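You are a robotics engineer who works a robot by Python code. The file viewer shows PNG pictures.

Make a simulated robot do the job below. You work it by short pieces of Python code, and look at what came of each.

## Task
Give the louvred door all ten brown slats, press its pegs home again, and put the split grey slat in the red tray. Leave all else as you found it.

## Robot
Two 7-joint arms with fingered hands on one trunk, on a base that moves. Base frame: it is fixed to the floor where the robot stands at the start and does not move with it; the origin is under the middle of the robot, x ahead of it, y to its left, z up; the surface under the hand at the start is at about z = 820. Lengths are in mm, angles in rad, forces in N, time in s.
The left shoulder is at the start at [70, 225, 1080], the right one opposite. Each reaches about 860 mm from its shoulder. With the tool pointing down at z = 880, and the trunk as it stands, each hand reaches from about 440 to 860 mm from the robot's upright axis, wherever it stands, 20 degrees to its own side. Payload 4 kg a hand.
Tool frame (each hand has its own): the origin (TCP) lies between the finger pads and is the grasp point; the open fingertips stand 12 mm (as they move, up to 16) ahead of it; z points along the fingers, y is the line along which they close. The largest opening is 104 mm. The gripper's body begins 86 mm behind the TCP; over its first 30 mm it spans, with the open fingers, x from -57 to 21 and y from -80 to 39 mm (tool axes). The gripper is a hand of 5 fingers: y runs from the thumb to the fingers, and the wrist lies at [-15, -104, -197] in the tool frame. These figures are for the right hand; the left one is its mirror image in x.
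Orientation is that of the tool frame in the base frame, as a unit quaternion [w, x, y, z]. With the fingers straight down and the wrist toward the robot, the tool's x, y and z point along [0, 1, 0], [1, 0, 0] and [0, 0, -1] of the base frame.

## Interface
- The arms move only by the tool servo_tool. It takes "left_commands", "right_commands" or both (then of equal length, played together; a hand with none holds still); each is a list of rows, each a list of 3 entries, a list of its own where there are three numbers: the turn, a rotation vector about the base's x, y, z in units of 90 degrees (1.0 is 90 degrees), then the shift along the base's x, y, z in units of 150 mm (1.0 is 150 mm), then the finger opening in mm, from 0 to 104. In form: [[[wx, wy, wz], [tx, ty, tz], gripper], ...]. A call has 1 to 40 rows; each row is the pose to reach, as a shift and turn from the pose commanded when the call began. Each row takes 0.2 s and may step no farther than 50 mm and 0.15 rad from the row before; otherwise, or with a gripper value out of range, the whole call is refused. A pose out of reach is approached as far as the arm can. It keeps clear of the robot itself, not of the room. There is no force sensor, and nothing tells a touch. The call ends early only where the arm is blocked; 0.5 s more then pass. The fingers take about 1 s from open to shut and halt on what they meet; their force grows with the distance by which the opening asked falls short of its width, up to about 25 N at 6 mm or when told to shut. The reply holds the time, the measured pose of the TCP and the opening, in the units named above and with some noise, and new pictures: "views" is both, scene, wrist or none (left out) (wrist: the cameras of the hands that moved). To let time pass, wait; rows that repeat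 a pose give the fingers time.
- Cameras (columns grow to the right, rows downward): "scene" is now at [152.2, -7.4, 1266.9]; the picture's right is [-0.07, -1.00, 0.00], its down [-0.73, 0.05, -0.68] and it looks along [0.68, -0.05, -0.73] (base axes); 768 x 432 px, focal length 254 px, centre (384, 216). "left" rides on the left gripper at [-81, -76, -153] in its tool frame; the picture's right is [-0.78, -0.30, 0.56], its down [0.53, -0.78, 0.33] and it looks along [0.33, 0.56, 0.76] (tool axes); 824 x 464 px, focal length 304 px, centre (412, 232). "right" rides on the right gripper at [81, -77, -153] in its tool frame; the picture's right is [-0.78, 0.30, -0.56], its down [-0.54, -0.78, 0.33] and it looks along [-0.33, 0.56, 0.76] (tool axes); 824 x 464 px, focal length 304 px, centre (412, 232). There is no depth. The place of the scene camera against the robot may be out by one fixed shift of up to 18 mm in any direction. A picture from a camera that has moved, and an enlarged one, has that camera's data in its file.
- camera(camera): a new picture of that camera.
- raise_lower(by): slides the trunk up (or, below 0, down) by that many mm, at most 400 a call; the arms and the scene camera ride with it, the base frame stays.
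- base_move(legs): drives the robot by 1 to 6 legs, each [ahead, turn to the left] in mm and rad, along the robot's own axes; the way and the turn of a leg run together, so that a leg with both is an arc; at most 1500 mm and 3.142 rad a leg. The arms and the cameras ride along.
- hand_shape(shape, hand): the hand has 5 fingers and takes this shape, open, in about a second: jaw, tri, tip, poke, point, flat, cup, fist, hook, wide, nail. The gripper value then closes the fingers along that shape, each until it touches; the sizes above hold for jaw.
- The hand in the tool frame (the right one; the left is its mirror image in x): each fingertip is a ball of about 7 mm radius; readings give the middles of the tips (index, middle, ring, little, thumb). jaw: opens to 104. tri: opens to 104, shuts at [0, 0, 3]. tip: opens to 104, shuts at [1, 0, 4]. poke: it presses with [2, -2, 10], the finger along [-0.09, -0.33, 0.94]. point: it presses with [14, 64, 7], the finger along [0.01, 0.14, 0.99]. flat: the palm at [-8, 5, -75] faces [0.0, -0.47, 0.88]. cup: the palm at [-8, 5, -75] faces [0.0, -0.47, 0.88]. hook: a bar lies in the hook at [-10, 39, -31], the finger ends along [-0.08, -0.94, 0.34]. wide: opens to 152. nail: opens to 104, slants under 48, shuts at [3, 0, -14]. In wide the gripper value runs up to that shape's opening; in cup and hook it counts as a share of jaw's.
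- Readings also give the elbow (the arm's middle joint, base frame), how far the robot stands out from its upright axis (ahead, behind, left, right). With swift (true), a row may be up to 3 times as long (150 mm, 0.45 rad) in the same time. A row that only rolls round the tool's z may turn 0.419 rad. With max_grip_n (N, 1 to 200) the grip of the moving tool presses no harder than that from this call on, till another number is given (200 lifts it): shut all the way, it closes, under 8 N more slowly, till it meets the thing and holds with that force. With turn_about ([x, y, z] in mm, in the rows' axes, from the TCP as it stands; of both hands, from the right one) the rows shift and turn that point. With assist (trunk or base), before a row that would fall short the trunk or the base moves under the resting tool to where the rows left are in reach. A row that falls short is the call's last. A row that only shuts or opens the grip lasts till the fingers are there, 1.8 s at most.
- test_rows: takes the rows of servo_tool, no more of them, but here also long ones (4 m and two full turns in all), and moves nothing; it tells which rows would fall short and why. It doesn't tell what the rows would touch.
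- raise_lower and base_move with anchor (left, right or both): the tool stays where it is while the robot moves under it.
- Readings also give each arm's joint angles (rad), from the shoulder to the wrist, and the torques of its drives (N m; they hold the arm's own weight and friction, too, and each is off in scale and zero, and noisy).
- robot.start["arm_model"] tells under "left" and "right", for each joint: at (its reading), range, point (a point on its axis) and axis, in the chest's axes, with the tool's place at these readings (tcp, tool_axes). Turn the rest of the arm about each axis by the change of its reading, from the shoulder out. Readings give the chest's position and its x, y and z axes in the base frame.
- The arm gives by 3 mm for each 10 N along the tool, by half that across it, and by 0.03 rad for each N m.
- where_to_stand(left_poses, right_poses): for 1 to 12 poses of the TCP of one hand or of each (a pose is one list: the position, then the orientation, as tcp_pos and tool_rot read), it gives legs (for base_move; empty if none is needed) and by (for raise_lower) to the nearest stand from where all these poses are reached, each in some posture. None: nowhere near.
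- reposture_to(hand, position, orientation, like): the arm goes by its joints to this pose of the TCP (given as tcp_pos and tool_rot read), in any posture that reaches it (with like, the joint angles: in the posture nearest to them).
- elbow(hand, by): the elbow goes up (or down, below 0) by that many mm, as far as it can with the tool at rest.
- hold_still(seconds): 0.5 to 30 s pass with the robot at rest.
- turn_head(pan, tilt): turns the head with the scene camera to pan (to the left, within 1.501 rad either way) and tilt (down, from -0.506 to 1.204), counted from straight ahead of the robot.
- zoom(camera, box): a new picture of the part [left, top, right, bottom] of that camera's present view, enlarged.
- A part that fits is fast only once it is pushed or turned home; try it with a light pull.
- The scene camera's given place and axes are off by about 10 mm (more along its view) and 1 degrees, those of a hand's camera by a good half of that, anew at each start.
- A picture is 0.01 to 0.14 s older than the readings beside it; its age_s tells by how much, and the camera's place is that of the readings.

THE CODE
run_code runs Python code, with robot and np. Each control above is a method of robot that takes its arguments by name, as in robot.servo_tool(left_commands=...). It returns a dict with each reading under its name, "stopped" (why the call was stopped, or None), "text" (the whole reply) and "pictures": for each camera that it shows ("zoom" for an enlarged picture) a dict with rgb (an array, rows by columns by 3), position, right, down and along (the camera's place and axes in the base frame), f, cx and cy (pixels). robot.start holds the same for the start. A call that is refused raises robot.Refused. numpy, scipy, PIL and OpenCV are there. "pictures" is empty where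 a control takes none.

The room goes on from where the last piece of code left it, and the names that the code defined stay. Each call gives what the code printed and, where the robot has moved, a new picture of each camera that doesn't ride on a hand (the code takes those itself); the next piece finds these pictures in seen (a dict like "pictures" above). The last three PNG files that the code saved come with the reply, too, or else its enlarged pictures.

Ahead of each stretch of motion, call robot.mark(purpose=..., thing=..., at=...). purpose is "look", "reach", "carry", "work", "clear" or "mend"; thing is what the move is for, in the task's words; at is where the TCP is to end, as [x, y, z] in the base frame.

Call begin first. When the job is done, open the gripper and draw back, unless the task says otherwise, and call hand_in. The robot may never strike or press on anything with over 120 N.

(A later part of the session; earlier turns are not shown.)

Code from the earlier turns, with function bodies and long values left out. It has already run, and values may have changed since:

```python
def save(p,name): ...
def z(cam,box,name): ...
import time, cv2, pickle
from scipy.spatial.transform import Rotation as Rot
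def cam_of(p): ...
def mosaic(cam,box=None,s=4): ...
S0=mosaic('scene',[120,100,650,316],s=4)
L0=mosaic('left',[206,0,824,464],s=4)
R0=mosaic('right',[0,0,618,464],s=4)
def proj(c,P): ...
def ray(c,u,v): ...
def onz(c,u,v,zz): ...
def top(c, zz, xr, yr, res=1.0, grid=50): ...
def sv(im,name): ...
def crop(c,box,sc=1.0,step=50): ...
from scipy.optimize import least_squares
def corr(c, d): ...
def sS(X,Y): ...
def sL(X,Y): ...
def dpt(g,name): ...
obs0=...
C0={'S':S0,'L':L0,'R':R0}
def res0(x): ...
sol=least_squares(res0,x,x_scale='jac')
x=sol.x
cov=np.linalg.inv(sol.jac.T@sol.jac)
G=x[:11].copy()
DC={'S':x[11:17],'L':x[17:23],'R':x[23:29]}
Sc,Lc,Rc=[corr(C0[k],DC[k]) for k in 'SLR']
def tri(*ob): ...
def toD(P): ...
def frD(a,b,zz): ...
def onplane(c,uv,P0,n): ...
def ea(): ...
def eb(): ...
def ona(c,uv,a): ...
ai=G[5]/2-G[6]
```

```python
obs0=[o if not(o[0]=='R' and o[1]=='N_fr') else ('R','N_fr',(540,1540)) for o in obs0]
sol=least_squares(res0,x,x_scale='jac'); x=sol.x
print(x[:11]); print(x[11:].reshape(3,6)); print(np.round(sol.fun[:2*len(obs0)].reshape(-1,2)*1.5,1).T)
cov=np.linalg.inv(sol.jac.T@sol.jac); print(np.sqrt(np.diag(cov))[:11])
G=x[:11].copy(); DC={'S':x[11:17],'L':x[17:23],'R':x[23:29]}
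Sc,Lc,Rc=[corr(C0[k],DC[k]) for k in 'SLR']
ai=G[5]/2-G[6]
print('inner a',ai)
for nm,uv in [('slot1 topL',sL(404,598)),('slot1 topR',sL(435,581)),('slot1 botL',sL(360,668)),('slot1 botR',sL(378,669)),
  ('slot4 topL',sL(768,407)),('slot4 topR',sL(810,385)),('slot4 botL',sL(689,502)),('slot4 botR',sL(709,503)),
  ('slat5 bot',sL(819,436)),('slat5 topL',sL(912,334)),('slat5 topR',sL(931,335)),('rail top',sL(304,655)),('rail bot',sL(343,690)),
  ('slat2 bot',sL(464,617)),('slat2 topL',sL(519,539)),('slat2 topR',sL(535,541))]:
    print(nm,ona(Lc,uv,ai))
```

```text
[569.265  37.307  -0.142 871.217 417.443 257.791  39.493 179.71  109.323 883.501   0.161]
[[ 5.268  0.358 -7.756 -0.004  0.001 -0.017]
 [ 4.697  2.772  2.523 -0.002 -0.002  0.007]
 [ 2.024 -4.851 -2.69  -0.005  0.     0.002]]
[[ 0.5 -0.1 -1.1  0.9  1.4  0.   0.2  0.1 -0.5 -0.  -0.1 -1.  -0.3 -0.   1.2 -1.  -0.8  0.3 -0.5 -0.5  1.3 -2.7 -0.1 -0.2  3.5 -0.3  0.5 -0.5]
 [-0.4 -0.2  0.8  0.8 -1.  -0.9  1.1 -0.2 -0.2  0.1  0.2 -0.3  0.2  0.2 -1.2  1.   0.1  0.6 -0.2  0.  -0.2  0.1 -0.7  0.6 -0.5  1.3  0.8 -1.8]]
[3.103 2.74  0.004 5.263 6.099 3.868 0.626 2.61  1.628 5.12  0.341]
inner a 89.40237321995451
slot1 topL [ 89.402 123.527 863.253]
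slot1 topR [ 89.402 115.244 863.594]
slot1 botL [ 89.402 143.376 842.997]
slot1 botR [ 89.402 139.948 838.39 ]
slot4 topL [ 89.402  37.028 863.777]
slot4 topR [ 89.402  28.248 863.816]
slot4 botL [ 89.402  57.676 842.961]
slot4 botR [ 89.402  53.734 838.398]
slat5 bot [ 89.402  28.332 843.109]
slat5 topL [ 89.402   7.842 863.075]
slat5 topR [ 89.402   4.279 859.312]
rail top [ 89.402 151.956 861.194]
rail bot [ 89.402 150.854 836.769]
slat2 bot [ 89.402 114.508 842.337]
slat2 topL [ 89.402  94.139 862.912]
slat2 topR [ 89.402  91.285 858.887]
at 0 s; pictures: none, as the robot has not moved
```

```python
sv(crop(S0,[480,480,1500,1000],1.4),'a.png')
sv(crop(S0,[1840,660,2400,1200],1.8),'b.png')
sv(crop(L0,[1400,80,2150,860],1.4),'c.png')
for nm,uv in [('mop head',(303,320)),('mop end',(268,430)),('bucket',(560,395)),('base front',(380,401)),('legL',(238,360)),('legR',(490,385))]:
    print(nm,onz(Sc,uv[0]*4,uv[1]*4,0),onz(Sc,uv[0]*4,uv[1]*4,250))
```

```text
mop head [641.459 343.349   0.   ] [544.162 273.476 250.   ]
mop end [229.362 411.511   0.   ] [213.039 328.244 250.   ]
bucket [ 271.453 -769.338    0.   ] [ 246.859 -620.579  250.   ]
base front [294.602 -20.204   0.   ] [265.459 -18.642 250.   ]
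legL [479.593 603.781   0.   ] [414.102 482.735 250.   ]
legR [ 322.724 -489.158    0.   ] [ 288.056 -395.452  250.   ]
at 0 s; pictures: a.png, b.png, c.png
```

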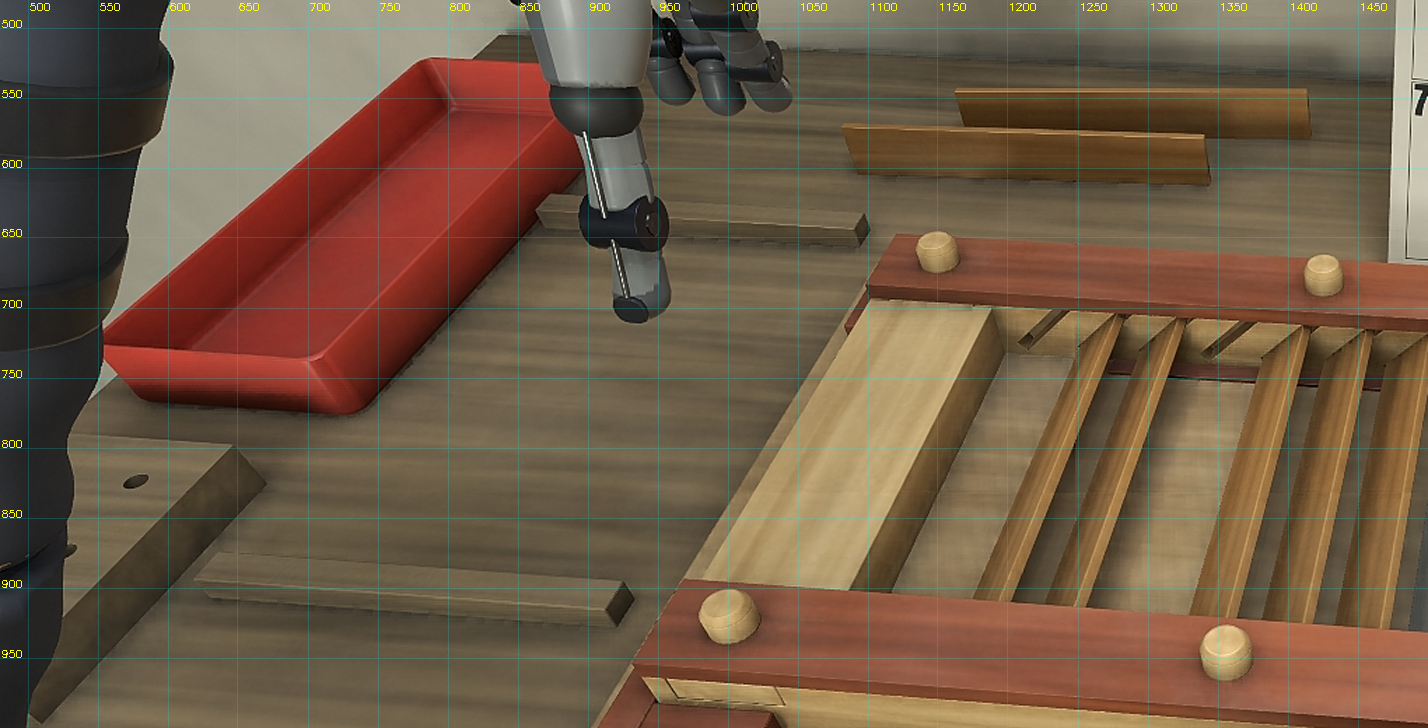

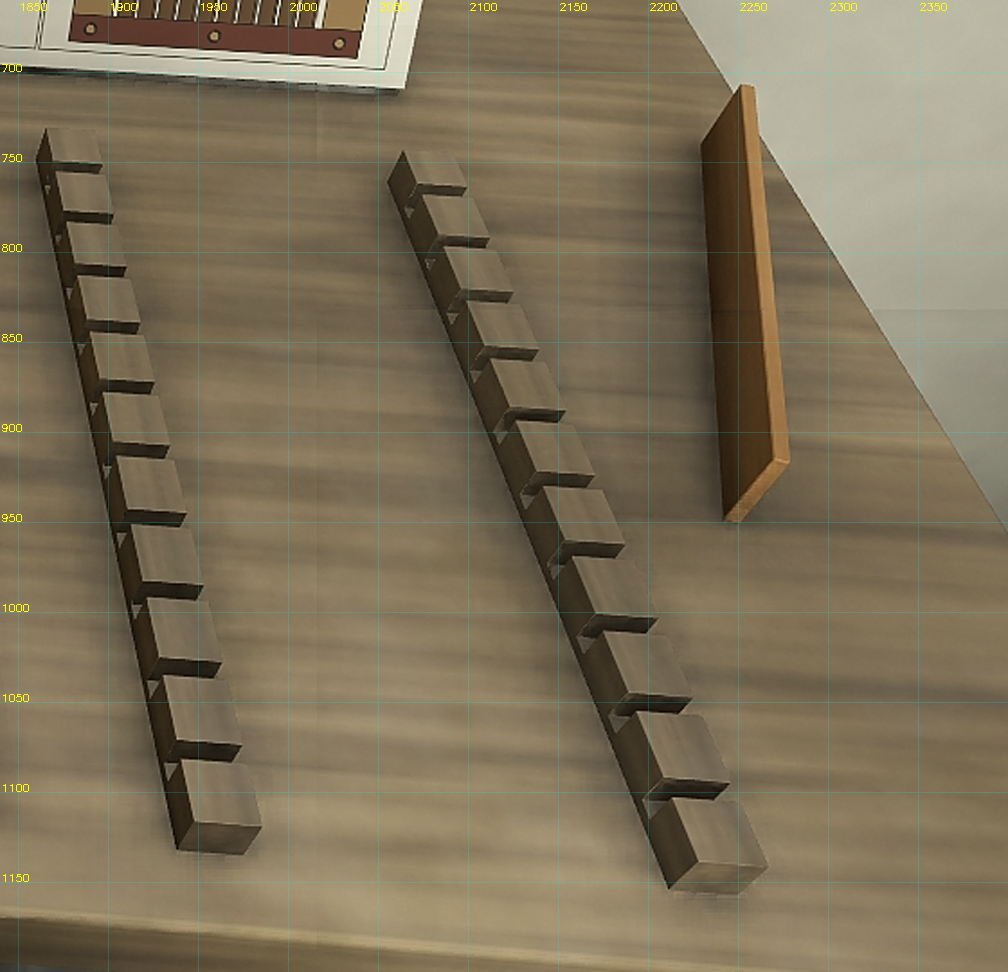

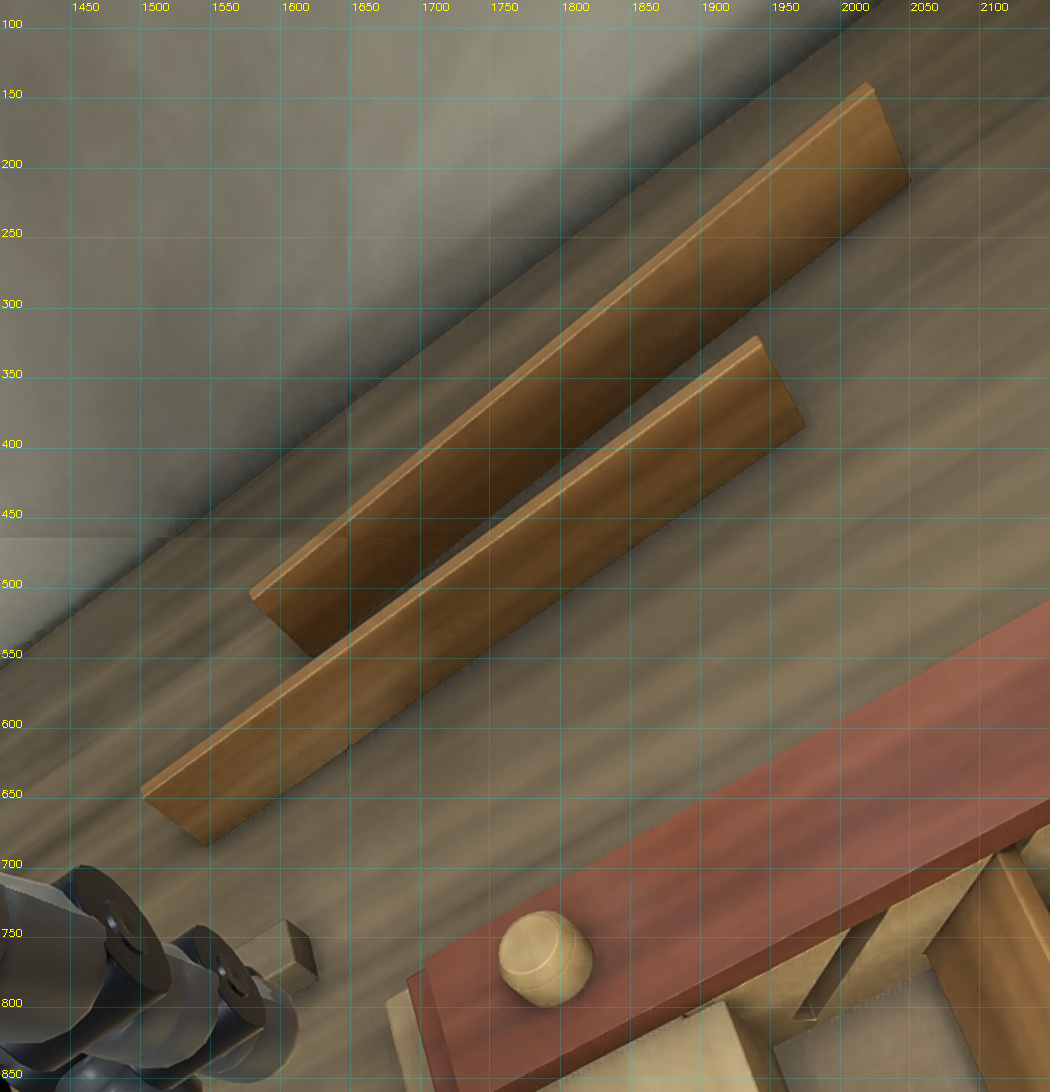

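```python
def a_(X,Y): return (480+X/1.4,480+Y/1.4)
def b_(X,Y): return (1840+X/1.8,660+Y/1.8)
def c_(X,Y): return (1400+X/1.4,80+Y/1.4)
def d_(X,Y): return (1000+X/1.4,1200+Y/1.4)
pts={'A_bl':[('S',a_(856,173)),('L',c_(207,846))],'A_br':[('S',a_(1210,185)),('L',c_(806,425))],
'A_tl':[('S',a_(842,126)),('L',c_(142,796))],'A_tr':[('S',a_(1204,137)),('L',c_(760,342))],
'B_br':[('S',a_(1311,138)),('L',c_(911,181))],'B_tl':[('S',a_(955,91)),('L',c_(251,598))],'B_tr':[('S',a_(1308,92)),('L',c_(874,89))],
'blk_t':[('S',a_(233,445)),('L',d_(356,342))],'blk_b':[('S',a_(267,483)),('L',d_(429,341))],'h_fr':[('S',a_(136,481)),('L',d_(292,469))],
'r1_fl':[('S',a_(219,553)),('L',d_(461,538))],'r1_nl':[('S',a_(194,581)),('L',d_(465,609))],
'r2_fr':[('S',a_(865,214)),('L',c_(287,920))],'r2_nr':[('S',a_(857,229)),('L',c_(295,962))]}
cs={'S':Sc,'L':Lc,'R':Rc}
for k,v in pts.items():
    P,e=tri(*[(cs[c],uv) for c,uv in v]); print(k,P,toD(P),e)
sv(crop(R0,[1500,1450,2000,1856],2),'a.png')
AM=robot.start['arm_model']
def fk(side,q):
    m=AM[side]; R=np.eye(3); t=np.zeros(3); P=[]
    for i in range(7):
        p=np.array(m['point'][i]); a=np.array(m['axis'][i]); a=a/np.linalg.norm(a)
        P.append(R@p+t)
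        Ri=Rot.from_rotvec(a*(q[i]-m['at'][i])).as_matrix()
        t=R@(p-Ri@p)+t; R=R@Ri
    return R@np.array(m['tcp'])+t, R@np.array(m['tool_axes']).T, P
for s in ('left','right'):
    P=np.array(AM[s]['point']); print(np.linalg.norm(P[3]-P[1]),np.linalg.norm(P[5]-P[3]),np.linalg.norm(P[6]-P[5]),np.linalg.norm(np.array(AM[s]['tcp'])-P[6]))
```

```text
A_bl [852.918 287.124 824.812] [245.327 287.545 824.812] [array([ 1.3, -0.4]), array([-1.2,  2.1])]
A_br [834.379  90.49  824.218] [254.883  90.269 824.218] [array([ 0.5, -0.8]), array([-0.2,  2.3])]
A_tl [856.459 287.853 851.856] [248.73  288.769 851.856] [array([ 0.5, -0.2]), array([-0.5,  0.8])]
A_tr [836.289  90.422 852.94 ] [256.783  90.473 852.94 ] [array([ 0.3, -0.5]), array([-0. ,  1.5])]
B_br [879.95   35.49  824.637] [307.798  42.293 824.637] [array([ 0.4, -0.9]), array([0.1, 2.6])]
B_tl [892.769 233.943 851.301] [292.323 240.557 851.301] [array([ 0.7, -0.6]), array([-0.3,  1.9])]
B_tr [880.812  35.241 853.18 ] [308.687  42.169 853.18 ] [array([ 0.3, -0.6]), array([0.1, 1.8])]
blk_t [619.93  489.222 844.917] [-13.984 454.53  844.917] [array([1.5, 0.6]), array([-2.2,  0.6])]
blk_b [619.97  488.69  821.741] [-13.869 454.01  821.741] [array([1.8, 0.6]), array([-2.5,  0.8])]
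h_fr [599.372 517.572 844.808] [-38.358 479.676 844.808] [array([1.8, 0.8]), array([-2.6,  0.7])]
r1_fl [568.649 476.408 831.846] [-62.927 434.568 831.846] [array([1.5, 0.5]), array([-2.1,  0.8])]
r1_nl [553.902 478.808 831.375] [-77.865 434.852 831.375] [array([1.4, 0.5]), array([-2. ,  0.8])]
r2_fr [801.198 268.659 832.398] [196.751 261.926 832.398] [array([ 0.6, -0.2]), array([-0.6,  1. ])]
r2_nr [787.182 270.325 832.488] [182.642 261.586 832.488] [array([-0.5,  0.1]), array([ 0.6, -0.8])]
330.64695673784746 310.65175035721273 54.980178246346185 169.73385048363218
330.5991076817964 310.6853231164936 55.060058118385626 169.74271707498968
at 0 s; pictures: a.png
```

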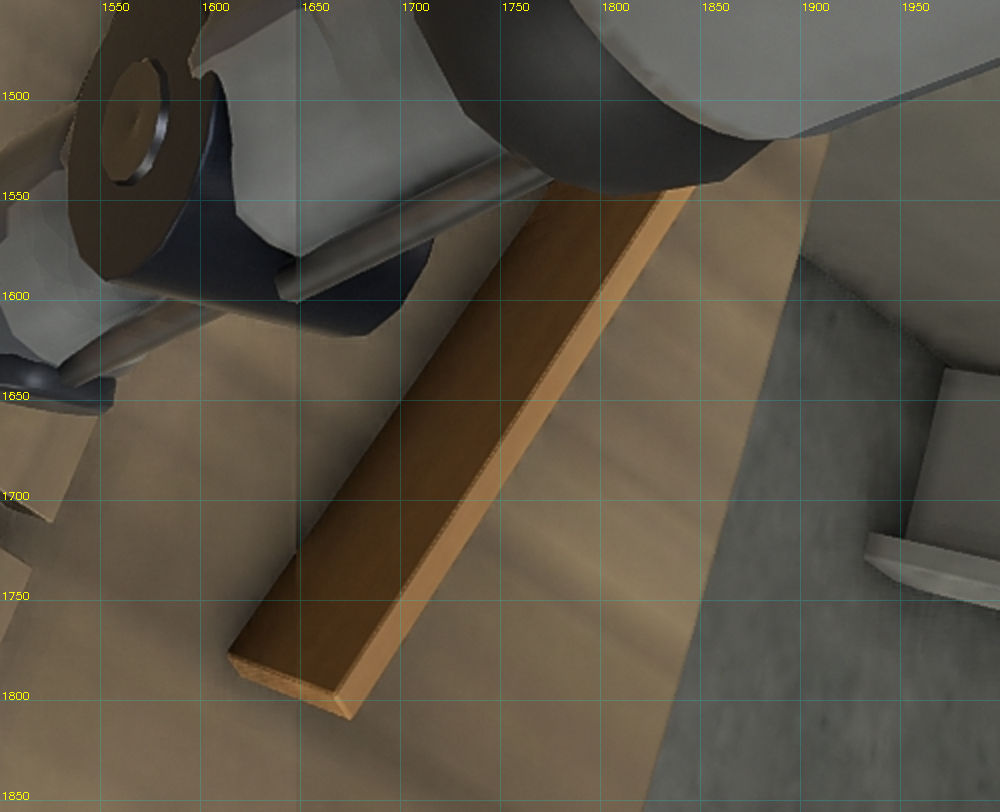

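```python
R_DOWN=np.array([[0,1,0],[1,0,0],[0,0,-1]],float).T
def Rz(a): return Rot.from_rotvec([0,0,a]).as_matrix()
def Rax(ax,a): return Rot.from_rotvec(np.asarray(ax,float)/np.linalg.norm(ax)*a).as_matrix()
def Rd(yaw_deg): return Rz(np.radians(yaw_deg))@R_DOWN
def quat(R):
    q=Rot.from_matrix(R).as_quat(); return [float(q[3]),float(q[0]),float(q[1]),float(q[2])]
def Rq(q): return Rot.from_quat([q[1],q[2],q[3],q[0]]).as_matrix()
def ik(side,P,R,q0,chest=(0,0,1080),w=0.02):
    rg=np.array(AM[side]['range']); mid=rg.mean(1); half=(rg[:,1]-rg[:,0])/2
    P=np.asarray(P,float)-np.array(chest)
    def f(q):
        p,Rr,_=fk(side,q)
        return np.r_[(p-P),200*Rot.from_matrix(Rr@R.T).as_rotvec(),w*50*((q-mid)/half)**3]
    s=least_squares(f,np.clip(q0,rg[:,0]+1e-3,rg[:,1]-1e-3),bounds=(rg[:,0],rg[:,1]),max_nfev=60)
    e=np.linalg.norm(s.fun[:6]); mg=np.minimum(s.x-rg[:,0],rg[:,1]-s.x)
    return s.x,e,mg
yd=np.degrees(G[2])
def Rslot(tilt=45): # thumb on the upper-left face, fingers under
    return Rax(ea(),np.radians(tilt))@Rd(yd-90)
print(Rslot())
KL={'NL':(frD(-109,180,878),Rd(yd)),'NM':(frD(-109,0,878),Rd(yd)),'NR':(frD(-109,-180,878),Rd(yd-15)),
'FL':(frD(109,180,878),Rd(yd)),'FM':(frD(109,0,878),Rd(yd)),'FR':(frD(109,-180,878),Rd(yd-15)),
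'h1':([600,518,852],Rd(yd+15)),'h6':([525,565,852],Rd(yd+15)),
'rest-':(frD(65,350,838),Rd(yd-90)),'rest-2':(frD(65,410,838),Rd(yd-90)),'rest+':(frD(65,350,838),Rd(yd+90)),'rest+2':(frD(65,410,838),Rd(yd+90)),
'grey':(frD(0,-75,858),Rslot()),'s1':(frD(0,125,860),Rslot()),'s4':(frD(0,40,860),Rslot()),
'tray':([790,530,845],Rslot()),'A':([846,189,845],Rd(-5)),'B':([888,134,845],Rd(-4))}
q0=np.array(robot.start['left_joint angles'])
for ch in [(0,0,1080),(60,0,1130),(110,0,1130),(130,0,1200)]:
    print('chest',ch)
    for k,(P,R) in KL.items():
        q,e,mg=ik('left',P,R,q0,ch); print('  %-7s err %5.1f  margin %.2f j%d'%(k,e,mg.min(),mg.argmin()+1),np.round(q,2))
```

```text
[[ 0.99  -0.1    0.1  ]
 [-0.142 -0.7    0.7  ]
 [-0.    -0.707 -0.707]]
chest (0, 0, 1080)
  NL      err   0.0  margin 0.28 j4 [ 0.92  1.06 -0.83  2.23  0.93 -1.45  0.85]
  NM      err   0.1  margin 0.30 j4 [ 1.33  0.57 -1.34  2.21  0.82 -1.66  1.37]
  NR      err   0.0  margin 0.49 j2 [ 1.69  0.08 -1.69  1.9   0.99 -1.36  1.52]
  FL      err   0.0  margin 0.66 j6 [ 1.15  0.51 -0.84  1.31  0.8  -1.35  0.41]
  FM      err   0.0  margin 0.63 j6 [ 1.29  0.24 -1.13  1.29  0.74 -1.38  0.78]
  FR      err   0.0  margin 0.25 j2 [ 1.44 -0.15 -1.34  0.93  0.92 -1.18  0.7 ]
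  h1      err   0.0  margin 0.59 j6 [ 0.65  0.84 -0.04  1.38  0.78 -1.41 -0.01]
  h6      err   0.0  margin 0.83 j6 [ 0.27  1.23 -0.    1.53  1.17 -1.18  0.08]
  rest-   err  33.9  margin 0.09 j4 [ 1.48  0.43 -1.1   0.13  1.71 -1.69 -1.99]
  rest-2  err  55.0  margin 0.09 j4 [ 1.48  0.5  -1.06  0.13  1.65 -1.66 -2.06]
  rest+   err   0.0  margin 0.22 j6 [ 1.32  0.51 -1.17  0.95  0.59 -1.79  1.71]
  rest+2  err   0.0  margin 0.33 j6 [ 1.33  0.54 -1.13  0.81  0.56 -1.68  1.58]
  grey    err   0.0  margin 0.25 j2 [ 1.62 -0.16 -1.69  0.9   1.6  -1.61 -0.66]
  s1      err   0.0  margin 0.33 j6 [ 1.54  0.37 -1.54  1.27  1.44 -1.67 -0.82]
  s4      err   0.0  margin 0.43 j6 [ 1.65  0.16 -1.72  1.18  1.6  -1.58 -0.71]
  tray    err  83.5  margin 0.09 j4 [ 1.49  0.38 -1.06  0.13  0.95 -1.2  -2.02]
  A       err  24.4  margin 0.09 j4 [ 1.45  0.01 -0.46  0.13  0.48 -0.83 -0.04]
  B       err  58.4  margin 0.09 j4 [ 1.43 -0.07 -0.56  0.13  0.47 -0.71  0.11]
chest (60, 0, 1130)
  NL      err   0.0  margin 0.09 j4 [ 0.92  1.24 -1.09  2.42  0.78 -1.28  1.05]
  NM      err   0.0  margin 0.14 j4 [ 1.1   0.56 -1.34  2.38  0.6  -1.79  1.43]
  NR      err   0.0  margin 0.43 j2 [ 1.58  0.02 -1.76  2.04  0.84 -1.46  1.71]
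  FL      err   0.0  margin 0.71 j6 [ 1.02  0.67 -0.92  1.6   0.79 -1.3   0.59]
  FM      err   0.0  margin 0.62 j6 [ 1.22  0.35 -1.26  1.57  0.7  -1.39  0.99]
  FR      err   0.0  margin 0.36 j2 [ 1.4  -0.05 -1.5   1.24  0.86 -1.19  0.98]
  h1      err   0.0  margin 0.81 j6 [ 0.27  1.05 -0.02  1.59  0.97 -1.2   0.15]
  h6      err   0.0  margin 0.76 j6 [-0.12  1.01  0.45  1.69  1.03 -1.25 -0.02]
  rest-   err   0.4  margin 0.12 j4 [ 1.36  0.46 -0.95  0.16  1.6  -1.76 -2.02]
  rest-2  err  22.5  margin 0.09 j4 [ 1.37  0.52 -0.78  0.13  1.41 -1.74 -2.12]
  rest+   err   0.0  margin 0.07 j6 [ 0.94  0.55 -0.74  1.3   0.26 -1.94  1.66]
  rest+2  err   0.1  margin 0.18 j6 [ 0.97  0.63 -0.73  1.2   0.29 -1.82  1.58]
  grey    err   0.0  margin 0.34 j2 [ 1.55 -0.07 -1.74  1.22  1.56 -1.53 -0.43]
  s1      err   0.0  margin 0.37 j6 [ 1.43  0.47 -1.55  1.56  1.37 -1.64 -0.63]
  s4      err   0.0  margin 0.52 j6 [ 1.6   0.25 -1.78  1.47  1.55 -1.49 -0.49]
  tray    err  47.2  margin 0.09 j4 [ 1.42  0.4  -1.09  0.13  1.   -1.26 -2.02]
  A       err   0.0  margin 0.61 j4 [ 1.23  0.22 -0.88  0.64  0.75 -1.01  0.23]
  B       err  17.4  margin 0.09 j4 [ 1.39 -0.06 -0.9   0.13  0.8  -0.77  0.13]
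chest (110, 0, 1130)
  NL      err  15.3  margin 0.00 j4 [ 0.29  1.08 -0.39  2.51  0.79 -1.5   0.84]
  NM      err   0.2  margin 0.00 j4 [ 1.62  0.48 -1.87  2.51  0.77 -1.61  1.95]
  NR      err   0.0  margin 0.36 j2 [ 1.51 -0.04 -1.72  2.14  0.81 -1.62  1.8 ]
  FL      err   0.0  margin 0.49 j6 [ 0.74  0.59 -0.57  1.82  0.61 -1.52  0.49]
  FM      err   0.0  margin 0.60 j6 [ 1.31  0.43 -1.41  1.77  0.75 -1.41  1.19]
  FR      err   0.0  margin 0.40 j2 [ 1.41 -0.   -1.55  1.45  0.83 -1.27  1.14]
  h1      err   0.0  margin 0.75 j4 [-0.17  1.3   0.16  1.76  1.12 -0.99  0.31]
  h6      err   0.0  margin 0.50 j6 [-0.09  0.74  0.71  1.82  0.89 -1.51 -0.21]
  rest-   err   0.0  margin 0.41 j6 [ 1.24  0.84 -1.22  0.88  1.97 -1.6  -1.72]
  rest-2  err   0.0  margin 0.26 j6 [ 1.3   0.73 -1.2   0.48  1.9  -1.74 -1.97]
  rest+   err   0.0  margin 0.13 j6 [ 1.18  0.83 -1.29  1.55  0.74 -1.87  2.03]
  rest+2  err   0.0  margin 0.08 j6 [ 0.81  0.72 -0.63  1.46  0.29 -1.93  1.61]
  grey    err   0.0  margin 0.37 j2 [ 1.59 -0.03 -1.77  1.43  1.58 -1.51 -0.25]
  s1      err   0.1  margin 0.43 j6 [ 1.52  0.54 -1.68  1.77  1.43 -1.57 -0.47]
  s4      err   0.0  margin 0.52 j6 [ 1.61  0.3  -1.8   1.68  1.54 -1.49 -0.33]
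  tray    err  15.3  margin 0.09 j4 [ 1.42  0.42 -1.14  0.13  1.06 -1.37 -2.02]
  A       err   0.0  margin 0.78 j2 [ 1.08  0.38 -0.84  1.07  0.67 -1.16  0.4 ]
  B       err   0.0  margin 0.56 j2 [ 1.22  0.15 -0.91  0.7   0.66 -1.05  0.37]
chest (130, 0, 1200)
  NL      err   8.3  margin 0.00 j4 [-0.11  0.97 -0.3   2.51  0.47 -1.35  0.76]
  NM      err   0.0  margin 0.04 j4 [ 0.63  0.52 -1.33  2.47  0.14 -1.88  1.3 ]
  NR      err   0.0  margin 0.33 j6 [ 1.25 -0.04 -1.82  2.1   0.55 -1.68  1.76]
  FL      err   0.0  margin 0.67 j6 [ 0.62  0.66 -0.67  1.84  0.56 -1.34  0.58]
  FM      err   0.0  margin 0.67 j6 [ 1.19  0.44 -1.5   1.79  0.6  -1.33  1.27]
  FR      err   0.0  margin 0.40 j2 [ 1.2  -0.   -1.53  1.46  0.62 -1.27  1.14]
  h1      err   0.0  margin 0.77 j4 [ 0.31  1.56 -0.77  1.74  1.09 -0.52  0.59]
  h6      err   0.0  margin 0.73 j4 [-0.35  0.76  0.66  1.78  0.97 -1.21 -0.2 ]
  rest-   err   0.0  margin 0.48 j6 [ 1.05  0.84 -1.11  0.89  1.91 -1.52 -1.78]
  rest-2  err   0.0  margin 0.35 j6 [ 1.13  0.74 -1.1   0.52  1.86 -1.65 -2.02]
  rest+   err   0.0  margin 0.09 j6 [ 0.72  0.69 -0.78  1.55  0.32 -1.91  1.84]
  rest+2  err   0.0  margin 0.22 j6 [ 0.74  0.79 -0.79  1.47  0.38 -1.79  1.78]
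  grey    err   0.0  margin 0.37 j2 [ 1.4  -0.03 -1.78  1.44  1.4  -1.49 -0.21]
  s1      err   0.1  margin 0.32 j6 [ 1.15  0.54 -1.43  1.79  1.13 -1.69 -0.5 ]
  s4      err   0.1  margin 0.48 j6 [ 1.36  0.31 -1.71  1.69  1.31 -1.53 -0.3 ]
  tray    err  10.7  margin 0.09 j4 [ 1.3   0.42 -1.02  0.13  0.98 -1.28 -2.01]
  A       err   0.0  margin 0.83 j2 [ 0.99  0.43 -0.96  1.1   0.67 -1.03  0.49]
  B       err   0.0  margin 0.59 j2 [ 1.1   0.19 -0.95  0.75  0.62 -0.95  0.44]
at 0 s; pictures: none, as the robot has not moved
```

```python
def e_(X,Y): return (1500+X/2,1450+Y/2)
for k,v in {'C_nb':[('S',b_(724,520)),('R',e_(227,654))],'C_nt':[('S',b_(776,459)),('R',e_(335,694))],'C_nt2':[('S',b_(790,461)),('R',e_(352,719))],
            'sheet_bl':[('L',sL(846,117)),('R',(795,342))]}.items():
    P,e=tri(*[(cs[c],uv) for c,uv in v]); print(k,P,toD(P),e)
print('C far bottom',onz(Sc,*b_(702,145),821),'far top',onz(Sc,*b_(741,86),850),onz(Sc,*b_(754,86),850))
bl=onz(Rc,795,342,824); br=onz(Sc,*b_(404,88),824); print(bl,br,toD(bl),toD(br))
d=(br-bl)/np.linalg.norm(br-bl)
tl=onplane(Sc,(372*4,50*4),bl,d); tr=onplane(Rc,(612*4,151*4),br,d); print('sheet top',tl,tr,toD(tl),toD(tr))
for nm,uv,zz in [('tray nl',a_(102,345),850),('tray nr',a_(325,362),850),('tray fl',a_(425,58),850),('tray floor fl',a_(452,108),824),('tray bot nr',a_(355,414),820),('tray bot nl',a_(140,400),820)]:
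    P=onz(Sc,*uv,zz); print(nm,P,toD(P))
qr=np.array(robot.start['right_joint angles'])
KR={'C-':([560,-465,845],Rd(-114)),'C+':([560,-465,845],Rd(66)),'s8':(frD(0,-75,860),Rslot()),'s8b':(frD(0,-75,860),Rslot(28)),'s8 thumb under':(frD(0,-75,860),Rax(ea(),np.radians(45))@Rd(yd+90)),
    'NR':(frD(-109,-180,878),Rd(yd+15))}
KL['NL']=(frD(-109,180,878),Rd(-30)); KL['tray']=([770,520,845],Rax([0,1,0],-0.3)@Rslot()); KL['grey']=(frD(0,-75,858),Rslot(28))
for ch in [(100,0,1080),(100,0,1150)]:
    print('chest',ch)
    for k,(P,R) in KR.items():
        q,e,mg=ik('right',P,R,qr,ch); print('  R %-7s err %5.1f  margin %.2f j%d'%(k,e,mg.min(),mg.argmin()+1),np.round(q,2))
    for k,(P,R) in KL.items():
        q,e,mg=ik('left',P,R,q0,ch); print('  %-7s err %5.1f  margin %.2f j%d'%(k,e,mg.min(),mg.argmin()+1),np.round(q,2))
```

```text
C_nb [ 475.909 -436.528  823.364] [ -25.165 -482.288  823.364] [array([-1.6,  0.2]), array([2. , 1.7])]
C_nt [ 475.939 -436.404  853.05 ] [ -25.152 -482.161  853.05 ] [array([-2.3,  0.3]), array([3. , 2.4])]
C_nt2 [ 473.919 -439.099  854.414] [ -26.77  -485.116  854.414] [array([-1.8,  0.3]), array([2.4, 1.9])]
sheet_bl [744.993  -6.873 828.795] [180.219 -18.794 828.795] [array([-0.1, -0.2]), array([-0.1,  0.2])]
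C far bottom [ 655.682 -528.989  821.   ] far top [ 655.241 -528.346  850.   ] [ 655.024 -533.252  850.   ]
[748.554  -4.606 824.   ] [ 691.288 -425.109  824.   ] [183.422 -16.044 824.   ] [ 186.414 -440.418  824.   ]
sheet top [ 929.378  -29.231 1076.394] [ 833.375 -444.459 1083.527] [ 365.911  -14.758 1076.394] [ 329.809 -439.408 1083.527]
tray nl [685.229 577.727 850.   ] [ 38.093 551.407 850.   ]
tray nr [668.566 472.15  850.   ] [ 36.582 444.534 850.   ]
tray fl [942.734 545.977 850.   ] [297.498 556.524 850.   ]
tray floor fl [932.054 539.455 824.   ] [287.852 548.552 824.   ]
tray bot nr [666.995 474.84  820.   ] [ 34.646 446.974 820.   ]
tray bot nl [681.506 578.636 820.   ] [ 34.279 551.779 820.   ]
chest (100, 0, 1080)
  R C-      err   0.0  margin 0.14 j6 [ 1.87  1.11 -2.08  1.74 -1.82  1.86 -0.57]
  R C+      err   0.0  margin 0.12 j5 [-0.68  2.4  -0.37  1.49 -2.74 -0.99 -2.17]
  R s8      err   0.0  margin 0.54 j4 [ 1.67  0.61 -1.71  1.98 -1.52  1.33 -0.07]
  R s8b     err   0.0  margin 0.53 j6 [ 1.83  0.38 -1.87  1.84 -1.38  1.48 -0.02]
  R s8 thumb under err   0.0  margin 0.27 j5 [ 1.61  0.9  -2.13  1.9  -2.59 -0.52 -2.4 ]
  R NR      err  39.9  margin 0.00 j4 [ 1.09  0.65 -1.06  2.51 -2.19  2.01 -1.75]
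  NL      err   0.0  margin 0.03 j4 [ 0.6   1.37 -0.56  2.49  1.19 -1.16  0.54]
  NM      err   0.0  margin 0.00 j4 [ 1.83  0.5  -1.81  2.51  0.99 -1.53  1.93]
  NR      err   0.0  margin 0.36 j2 [ 1.83 -0.04 -1.74  2.14  1.05 -1.44  1.87]
  FL      err   0.0  margin 0.43 j6 [ 0.9   0.61 -0.63  1.79  0.71 -1.57  0.53]
  FM      err   0.0  margin 0.53 j6 [ 1.37  0.42 -1.33  1.75  0.83 -1.48  1.13]
  FR      err   0.0  margin 0.39 j2 [ 1.5  -0.01 -1.5   1.43  0.93 -1.31  1.09]
  h1      err   0.0  margin 0.76 j4 [-0.05  1.39  0.12  1.75  1.21 -1.05  0.32]
  h6      err   0.0  margin 0.51 j6 [-0.13  0.93  0.69  1.82  1.02 -1.49 -0.07]
  rest-   err   0.0  margin 0.23 j6 [ 1.22  0.78 -0.92  0.85  1.77 -1.78 -1.64]
  rest-2  err   0.0  margin 0.19 j6 [ 1.42  0.7  -1.25  0.42  1.92 -1.82 -1.95]
  rest+   err   0.0  margin 0.18 j6 [ 1.49  0.84 -1.58  1.54  0.96 -1.83  2.08]
  rest+2  err   0.0  margin 0.08 j6 [ 1.11  0.84 -0.98  1.45  0.59 -1.92  1.74]
  grey    err   0.0  margin 0.57 j2 [ 1.62  0.17 -1.63  1.56  1.67 -1.37 -0.33]
  s1      err   0.1  margin 0.39 j6 [ 1.63  0.53 -1.67  1.74  1.54 -1.62 -0.51]
  s4      err   0.0  margin 0.51 j6 [ 1.75  0.29 -1.81  1.65  1.68 -1.5  -0.38]
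  tray    err   0.0  margin 0.68 j6 [ 1.35  0.83 -1.21  0.94  1.17 -1.33 -1.61]
  A       err   0.0  margin 0.77 j2 [ 1.18  0.37 -0.85  1.04  0.72 -1.23  0.38]
  B       err   0.0  margin 0.56 j2 [ 1.36  0.16 -1.07  0.64  0.85 -1.06  0.38]
chest (100, 0, 1150)
  R C-      err   0.0  margin 0.24 j6 [ 1.64  1.09 -2.    1.69 -1.91  1.76 -0.53]
  R C+      err   0.0  margin 0.18 j5 [-0.88  2.34 -0.27  1.43 -2.68 -0.91 -2.27]
  R s8      err   0.0  margin 0.56 j4 [ 1.48  0.6  -1.7   1.95 -1.7   1.29 -0.07]
  R s8b     err   0.0  margin 0.58 j6 [ 1.66  0.37 -1.89  1.82 -1.55  1.43  0.01]
  R s8 thumb under err   0.0  margin 0.25 j5 [ 1.4   0.85 -2.08  1.77 -2.61 -0.57 -2.52]
  R NR      err  33.2  margin 0.00 j4 [ 0.59  0.6  -0.93  2.51 -2.71  1.97 -2.05]
  NL      err   0.0  margin 0.07 j4 [ 0.45  1.36 -0.71  2.45  0.93 -0.99  0.57]
  NM      err   0.0  margin 0.04 j4 [ 1.03  0.54 -1.43  2.47  0.5  -1.86  1.51]
  NR      err   0.0  margin 0.37 j2 [ 1.53 -0.04 -1.8   2.11  0.78 -1.54  1.82]
  FL      err   0.0  margin 0.54 j6 [ 0.71  0.55 -0.56  1.76  0.58 -1.47  0.46]
  FM      err   0.0  margin 0.67 j6 [ 1.31  0.43 -1.47  1.72  0.74 -1.34  1.2 ]
  FR      err   0.0  margin 0.39 j2 [ 1.35 -0.01 -1.53  1.4   0.78 -1.24  1.1 ]
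  h1      err   0.0  margin 0.80 j4 [-0.05  1.25  0.04  1.71  1.08 -0.97  0.29]
  h6      err   0.0  margin 0.58 j6 [-0.11  0.75  0.66  1.77  0.89 -1.43 -0.2 ]
  rest-   err   0.0  margin 0.40 j6 [ 1.21  0.77 -1.18  0.76  1.93 -1.61 -1.78]
  rest-2  err   1.3  margin 0.10 j4 [ 1.32  0.56 -0.94  0.14  1.59 -1.79 -2.14]
  rest+   err   0.0  margin 0.03 j6 [ 0.84  0.65 -0.76  1.48  0.32 -1.97  1.75]
  rest+2  err   0.0  margin 0.13 j6 [ 0.81  0.69 -0.65  1.39  0.27 -1.87  1.61]
  grey    err   0.0  margin 0.57 j2 [ 1.45  0.17 -1.63  1.54  1.51 -1.34 -0.34]
  s1      err   0.1  margin 0.44 j6 [ 1.46  0.53 -1.66  1.72  1.38 -1.57 -0.51]
  s4      err   0.0  margin 0.32 j6 [ 1.35  0.3  -1.53  1.62  1.31 -1.68 -0.4 ]
  tray    err   0.0  margin 0.79 j6 [ 1.21  0.79 -1.15  0.87  1.12 -1.22 -1.62]
  A       err   0.0  margin 0.76 j2 [ 1.09  0.36 -0.89  0.98  0.7  -1.08  0.38]
  B       err   0.0  margin 0.49 j4 [ 1.24  0.09 -0.92  0.53  0.69 -0.95  0.31]
at 0 s; pictures: none, as the robot has not moved
```

```python
r=robot.camera(camera='left'); print(r.keys()); print(r['text'])
r=robot.test_rows(left_commands=[[[0,0,0],[0,0,-0.1],60]]); print(r.keys()); print(r['text'])
```

```text
dict_keys(['stopped', 'text', 'taken', 'pictures'])
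taken
dict_keys(['stopped', 'text', 'every row is in reach', 'left fingertips at the last pose, as now bent (base frame)', 'pictures'])
every row is in reach
left fingertips at the last pose, as now bent (base frame): [[619.0, 214.0, 987.0], [620.0, 231.0, 986.0], [621.0, 248.0, 990.0], [618.0, 263.0, 1009.0], [502.0, 220.0, 989.0]]
at 0 s; pictures: scene
```

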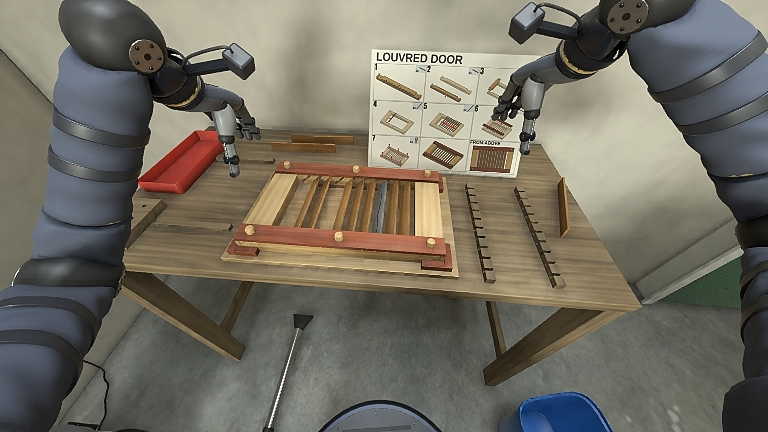

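```python
holes_px={'fr':d_(292,469),'fl':d_(192,502),'mr':d_(293,652),'ml':d_(189,679),'nr':d_(295,853),'nl':d_(185,872)}
for k,uv in holes_px.items(): P=onz(Lc,*uv,844.8); print(k,P,toD(P))
CMD={'left':[np.array([560.5,220.2,1005.0]),R_DOWN.copy(),104.0],'right':[np.array([550.3,-263.5,1043.5]),R_DOWN.copy(),104.0]}
LAST={}; LOG=[]
from scipy.spatial.transform import Slerp
def report(r,side):
    P=np.array(r[side+'_tcp_pos']); R=Rq(r[side+'_tool_rot'])
    e=P-CMD[side][0]; er=Rot.from_matrix(R@CMD[side][1].T).as_rotvec()
    print('t=%.1f %s pos'%(r['time'],side),P,'err',np.round(e,1),'roterr',np.round(er,3),'gap',r[side+'_finger_gap'],'stopped',r['stopped'])
    print('   q',r[side+'_joint angles'],'chest',r['chest position'])
def rows_from(side,poses):
    P0,R0_,_=CMD[side]
    return [[[float(v) for v in Rot.from_matrix(R@R0_.T).as_rotvec()/(np.pi/2)],[float(v) for v in (np.asarray(P)-P0)/150],float(g)] for P,R,g in poses]
def play(side,poses,quiet=False,**kw):
    r=robot.servo_tool(**{side+'_commands':rows_from(side,poses)},**kw)
    CMD[side]=[np.array(poses[-1][0],float),poses[-1][1].copy(),poses[-1][2]]
    LAST.update(r); LOG.append((side,CMD[side][0].copy(),CMD[side][1].copy(),{k:v for k,v in r.items() if k!='pictures'}))
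    if not quiet or r['stopped']: report(r,side)
    if r['stopped']: print(r['text'])
    return r
def path(side,wps,v=40.,w=0.12,blend=30.,acc=14.,start=None):
    """wps: (P,R,gap[,vmax mm/row]); corner-blended path, eased, one pose a row"""
    st=start or CMD[side]
    pts=[np.array(st[0],float)]+[np.array(x[0],float) for x in wps]; Rs=[st[1]]+[x[1] for x in wps]; gs=[st[2]]+[x[2] for x in wps]
    vs=[x[3] if len(x)>3 else v for x in wps]
    n=len(wps); ang=[Rot.from_matrix(Rs[i+1]@Rs[i].T).magnitude() for i in range(n)]
    Ls=[max(np.linalg.norm(pts[i+1]-pts[i]),ang[i]*v/w,1e-3) for i in range(n)]
    S=np.r_[0,np.cumsum(Ls)]; sl=Slerp(S,Rot.from_matrix(np.array(Rs)))
    def lin(s): return np.array([np.interp(s,S,[p[k] for p in pts]) for k in range(3)])
    bl=[0]+[min(blend,0.45*Ls[i-1],0.45*Ls[i]) for i in range(1,n)]+[0]
    def pos(s):
        for i in range(1,n):
            if abs(s-S[i])<bl[i]:
                t=(s-S[i]+bl[i])/(2*bl[i]); a,b,c=lin(S[i]-bl[i]),pts[i],lin(S[i]+bl[i])
                return (1-t)**2*a+2*t*(1-t)*b+t*t*c
        return lin(s)
    ss=np.linspace(0,S[-1],600); ds=ss[1]
    vm=np.array([vs[min(np.searchsorted(S,s,side='right')-1,n-1)] for s in ss],float)
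    vm[0]=vm[-1]=min(3.0,vm[0],vm[-1])
    for i in range(1,len(ss)): vm[i]=min(vm[i],np.sqrt(vm[i-1]**2+2*acc*ds))
    for i in range(len(ss)-2,-1,-1): vm[i]=min(vm[i],np.sqrt(vm[i+1]**2+2*acc*ds))
    T=np.r_[0,np.cumsum(ds/(0.5*(vm[1:]+vm[:-1])))]; N=max(1,int(np.ceil(T[-1]-0.05)))
    out=[]
    for k in range(1,N+1):
        s=min(np.interp(T[-1]*k/N,T,ss),S[-1]); out.append((pos(s),sl(s).as_matrix(),float(np.interp(s,S,gs))))
    return out
def test(side,poses):
    r=robot.test_rows(**{side+'_commands':rows_from(side,poses)}); return r['text']
def go(side,wps,kw={},**pk):
    ps=path(side,wps,**pk)
    t=test(side,ps)
    if not t.startswith('every row'): print('NOT MOVED',t); return None
    return play(side,ps,**kw)
def mark(p,t,at): robot.mark(purpose=p,thing=t,at=[float(v) for v in at])
def tips(r,side):
    P=np.array(r[side+'_tcp_pos']); R=Rq(r[side+'_tool_rot']); return np.array(r[side+'_fingertips'])@R.T+P
Pn=dpt(G,'NL'); print(Pn)
tgt=np.array([Pn[0],Pn[1],925.])
mark('reach','near left peg',[Pn[0],Pn[1],882])
r=robot.hand_shape(shape='tri',hand='left'); print(r['text'])
r=go('left',[(tgt,Rd(yd),34)])
print(r['left_fingertips'])
```

```text
fr [599.131 516.187 844.8  ] [-38.399 478.271 844.8  ]
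fl [604.683 555.42  844.8  ] [-38.471 517.895 844.8  ]
mr [559.524 521.851 844.8  ] [-78.409 478.257 844.8  ]
ml [565.102 560.785 844.8  ] [-78.413 517.588 844.8  ]
nr [520.002 527.188 844.8  ] [-118.288  477.931  844.8  ]
nl [525.894 566.377 844.8  ] [-118.018  517.559  844.8  ]
[486.553 230.714 883.501]
time: 0.9
left_tcp_pos: [560.4, 220.1, 1005.0]
left_tool_rot: [0.0, 0.707, 0.707, 0.0]
left_finger_gap: 102.4
left_shape: tri
left_fingertips: [[-8.3, 57.8, 2.7], [8.8, 59.0, 4.6], [25.0, -8.1, -49.8], [36.2, -9.5, -55.0], [0.5, -58.9, 1.2]]
left_joint angles: [1.086, 0.541, -0.443, 1.899, 0.728, -2.011, 0.604]
left_joint torques: [14.85, 1.82, 3.81, 1.7, -0.39, 0.68, 0.02]
left_elbow: [332.1, 387.2, 963.2]
right_tcp_pos: [550.2, -263.7, 1043.5]
right_tool_rot: [0.0, 0.707, 0.707, -0.001]
right_finger_gap: 103.7
right_shape: jaw
right_fingertips: [[5.9, 57.6, 3.0], [-11.0, 59.6, 4.1], [-28.4, 59.8, 0.5], [-43.4, 56.6, -18.7], [0.6, -58.9, 1.5]]
right_joint angles: [1.435, 0.911, -0.862, 1.871, -1.99, 1.737, -2.384]
right_joint torques: [12.86, 0.71, 4.75, 0.13, -0.55, -0.83, 0.02]
right_elbow: [282.8, -477.0, 1063.6]
trunk travel left (down, up): [-575.0, 365.0]
robot x, y, heading: [0.0, 1.2, -0.003]
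stands out: [637.0, 270.0, 465.0, 557.0]
chest position: [0.6, -0.2, 1078.9]
chest axes: [[1.0, 0.0, -0.0002], [0.0, 1.0, 0.0], [0.0002, 0.0, 1.0]]
head pan, tilt: [-0.072, 0.82]
t=2.6 left pos [489.3 230.1 924.3] err [ 2.7 -0.6 -0.7] roterr [ 0.003 -0.     0.002] gap 38.8 stopped None
   q [0.876, 0.901, -0.559, 2.217, 0.956, -1.709, 0.74] chest [0.2, -0.5, 1077.7]
[[-7.2, 26.1, 4.6], [9.8, 24.6, 3.4], [25.7, -6.5, -55.9], [36.0, -8.1, -63.5], [-0.8, -22.0, 1.9]]
at 3 s; pictures: scene
```

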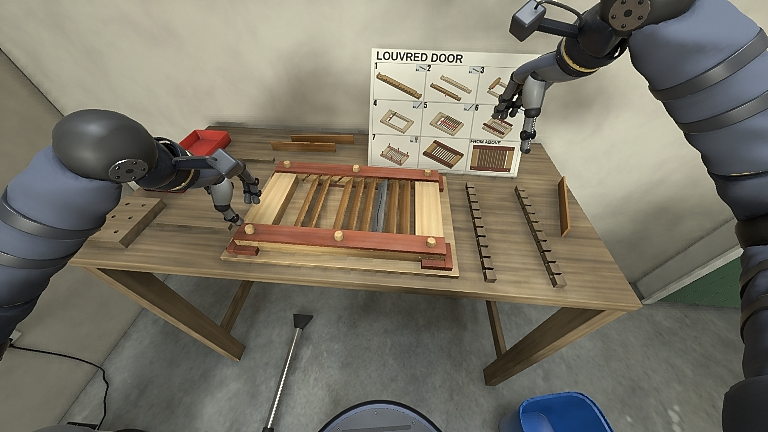

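```python
def Rcam(c):
    R=np.stack([c['right'],c['down'],c['along']],1); U,_,Vt=np.linalg.svd(R); return U@Vt
# nominal mount from the start readings
MOUNT={}
for s,c in (('left',L0),('right',R0)):
    P=np.array(robot.start[s+'_tcp_pos']); R=Rq(robot.start[s+'_tool_rot'])
    MOUNT[s]=(R.T@(c['position']-P),R.T@Rcam(c)); print(MOUNT[s])
def tool_from_cam(s,c):
    R=Rcam(c)@MOUNT[s][1].T; return c['position']-R@MOUNT[s][0],R
for i in range(4):
    c=cam_of(robot.camera(camera='left')['pictures']['left']); P,R=tool_from_cam('left',c); print(P,Rot.from_matrix(R@CMD['left'][1].T).as_rotvec(),c['position'],c['age_s'])
L1=mosaic('left',[206,0,824,464],s=4)
S1=mosaic('scene',[60,100,500,316],s=4); print(cam_of(S1))
sv(crop(L1,[824,0,3296,1856],0.55,200),'a.png')
sv(crop(S1,[300,500,1300,1100],1.4),'b.png')
```

```text
(array([ -81.2,  -75.9, -154.3]), array([[-0.777,  0.533,  0.335],
       [-0.294, -0.779,  0.554],
       [ 0.556,  0.332,  0.762]]))
(array([  81.187,  -77.213, -150.906]), array([[-0.777, -0.535, -0.332],
       [ 0.296, -0.776,  0.558],
       [-0.556,  0.335,  0.761]]))
[489.208 228.278 922.624] [ 0.004 -0.002 -0.003] [ 402.1  158.3 1076.5] 0.108
[489.208 228.278 922.624] [ 0.004 -0.002 -0.003] [ 402.1  158.3 1076.5] 0.108
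[489.208 228.278 922.624] [ 0.004 -0.002 -0.003] [ 402.1  158.3 1076.5] 0.108
[489.208 228.278 922.624] [ 0.004 -0.002 -0.003] [ 402.1  158.3 1076.5] 0.108
{'position': array([ 152.3,   -7.4, 1264.5]), 'right': array([-0.071, -0.997,  0.   ]), 'down': array([-0.73 ,  0.052, -0.682]), 'along': array([ 0.68 , -0.049, -0.732]), 'f': 1014.5, 'cx': 1536.0, 'cy': 864.0, 'age_s': 0.093}
at 3 s; pictures: a.png, b.png
```

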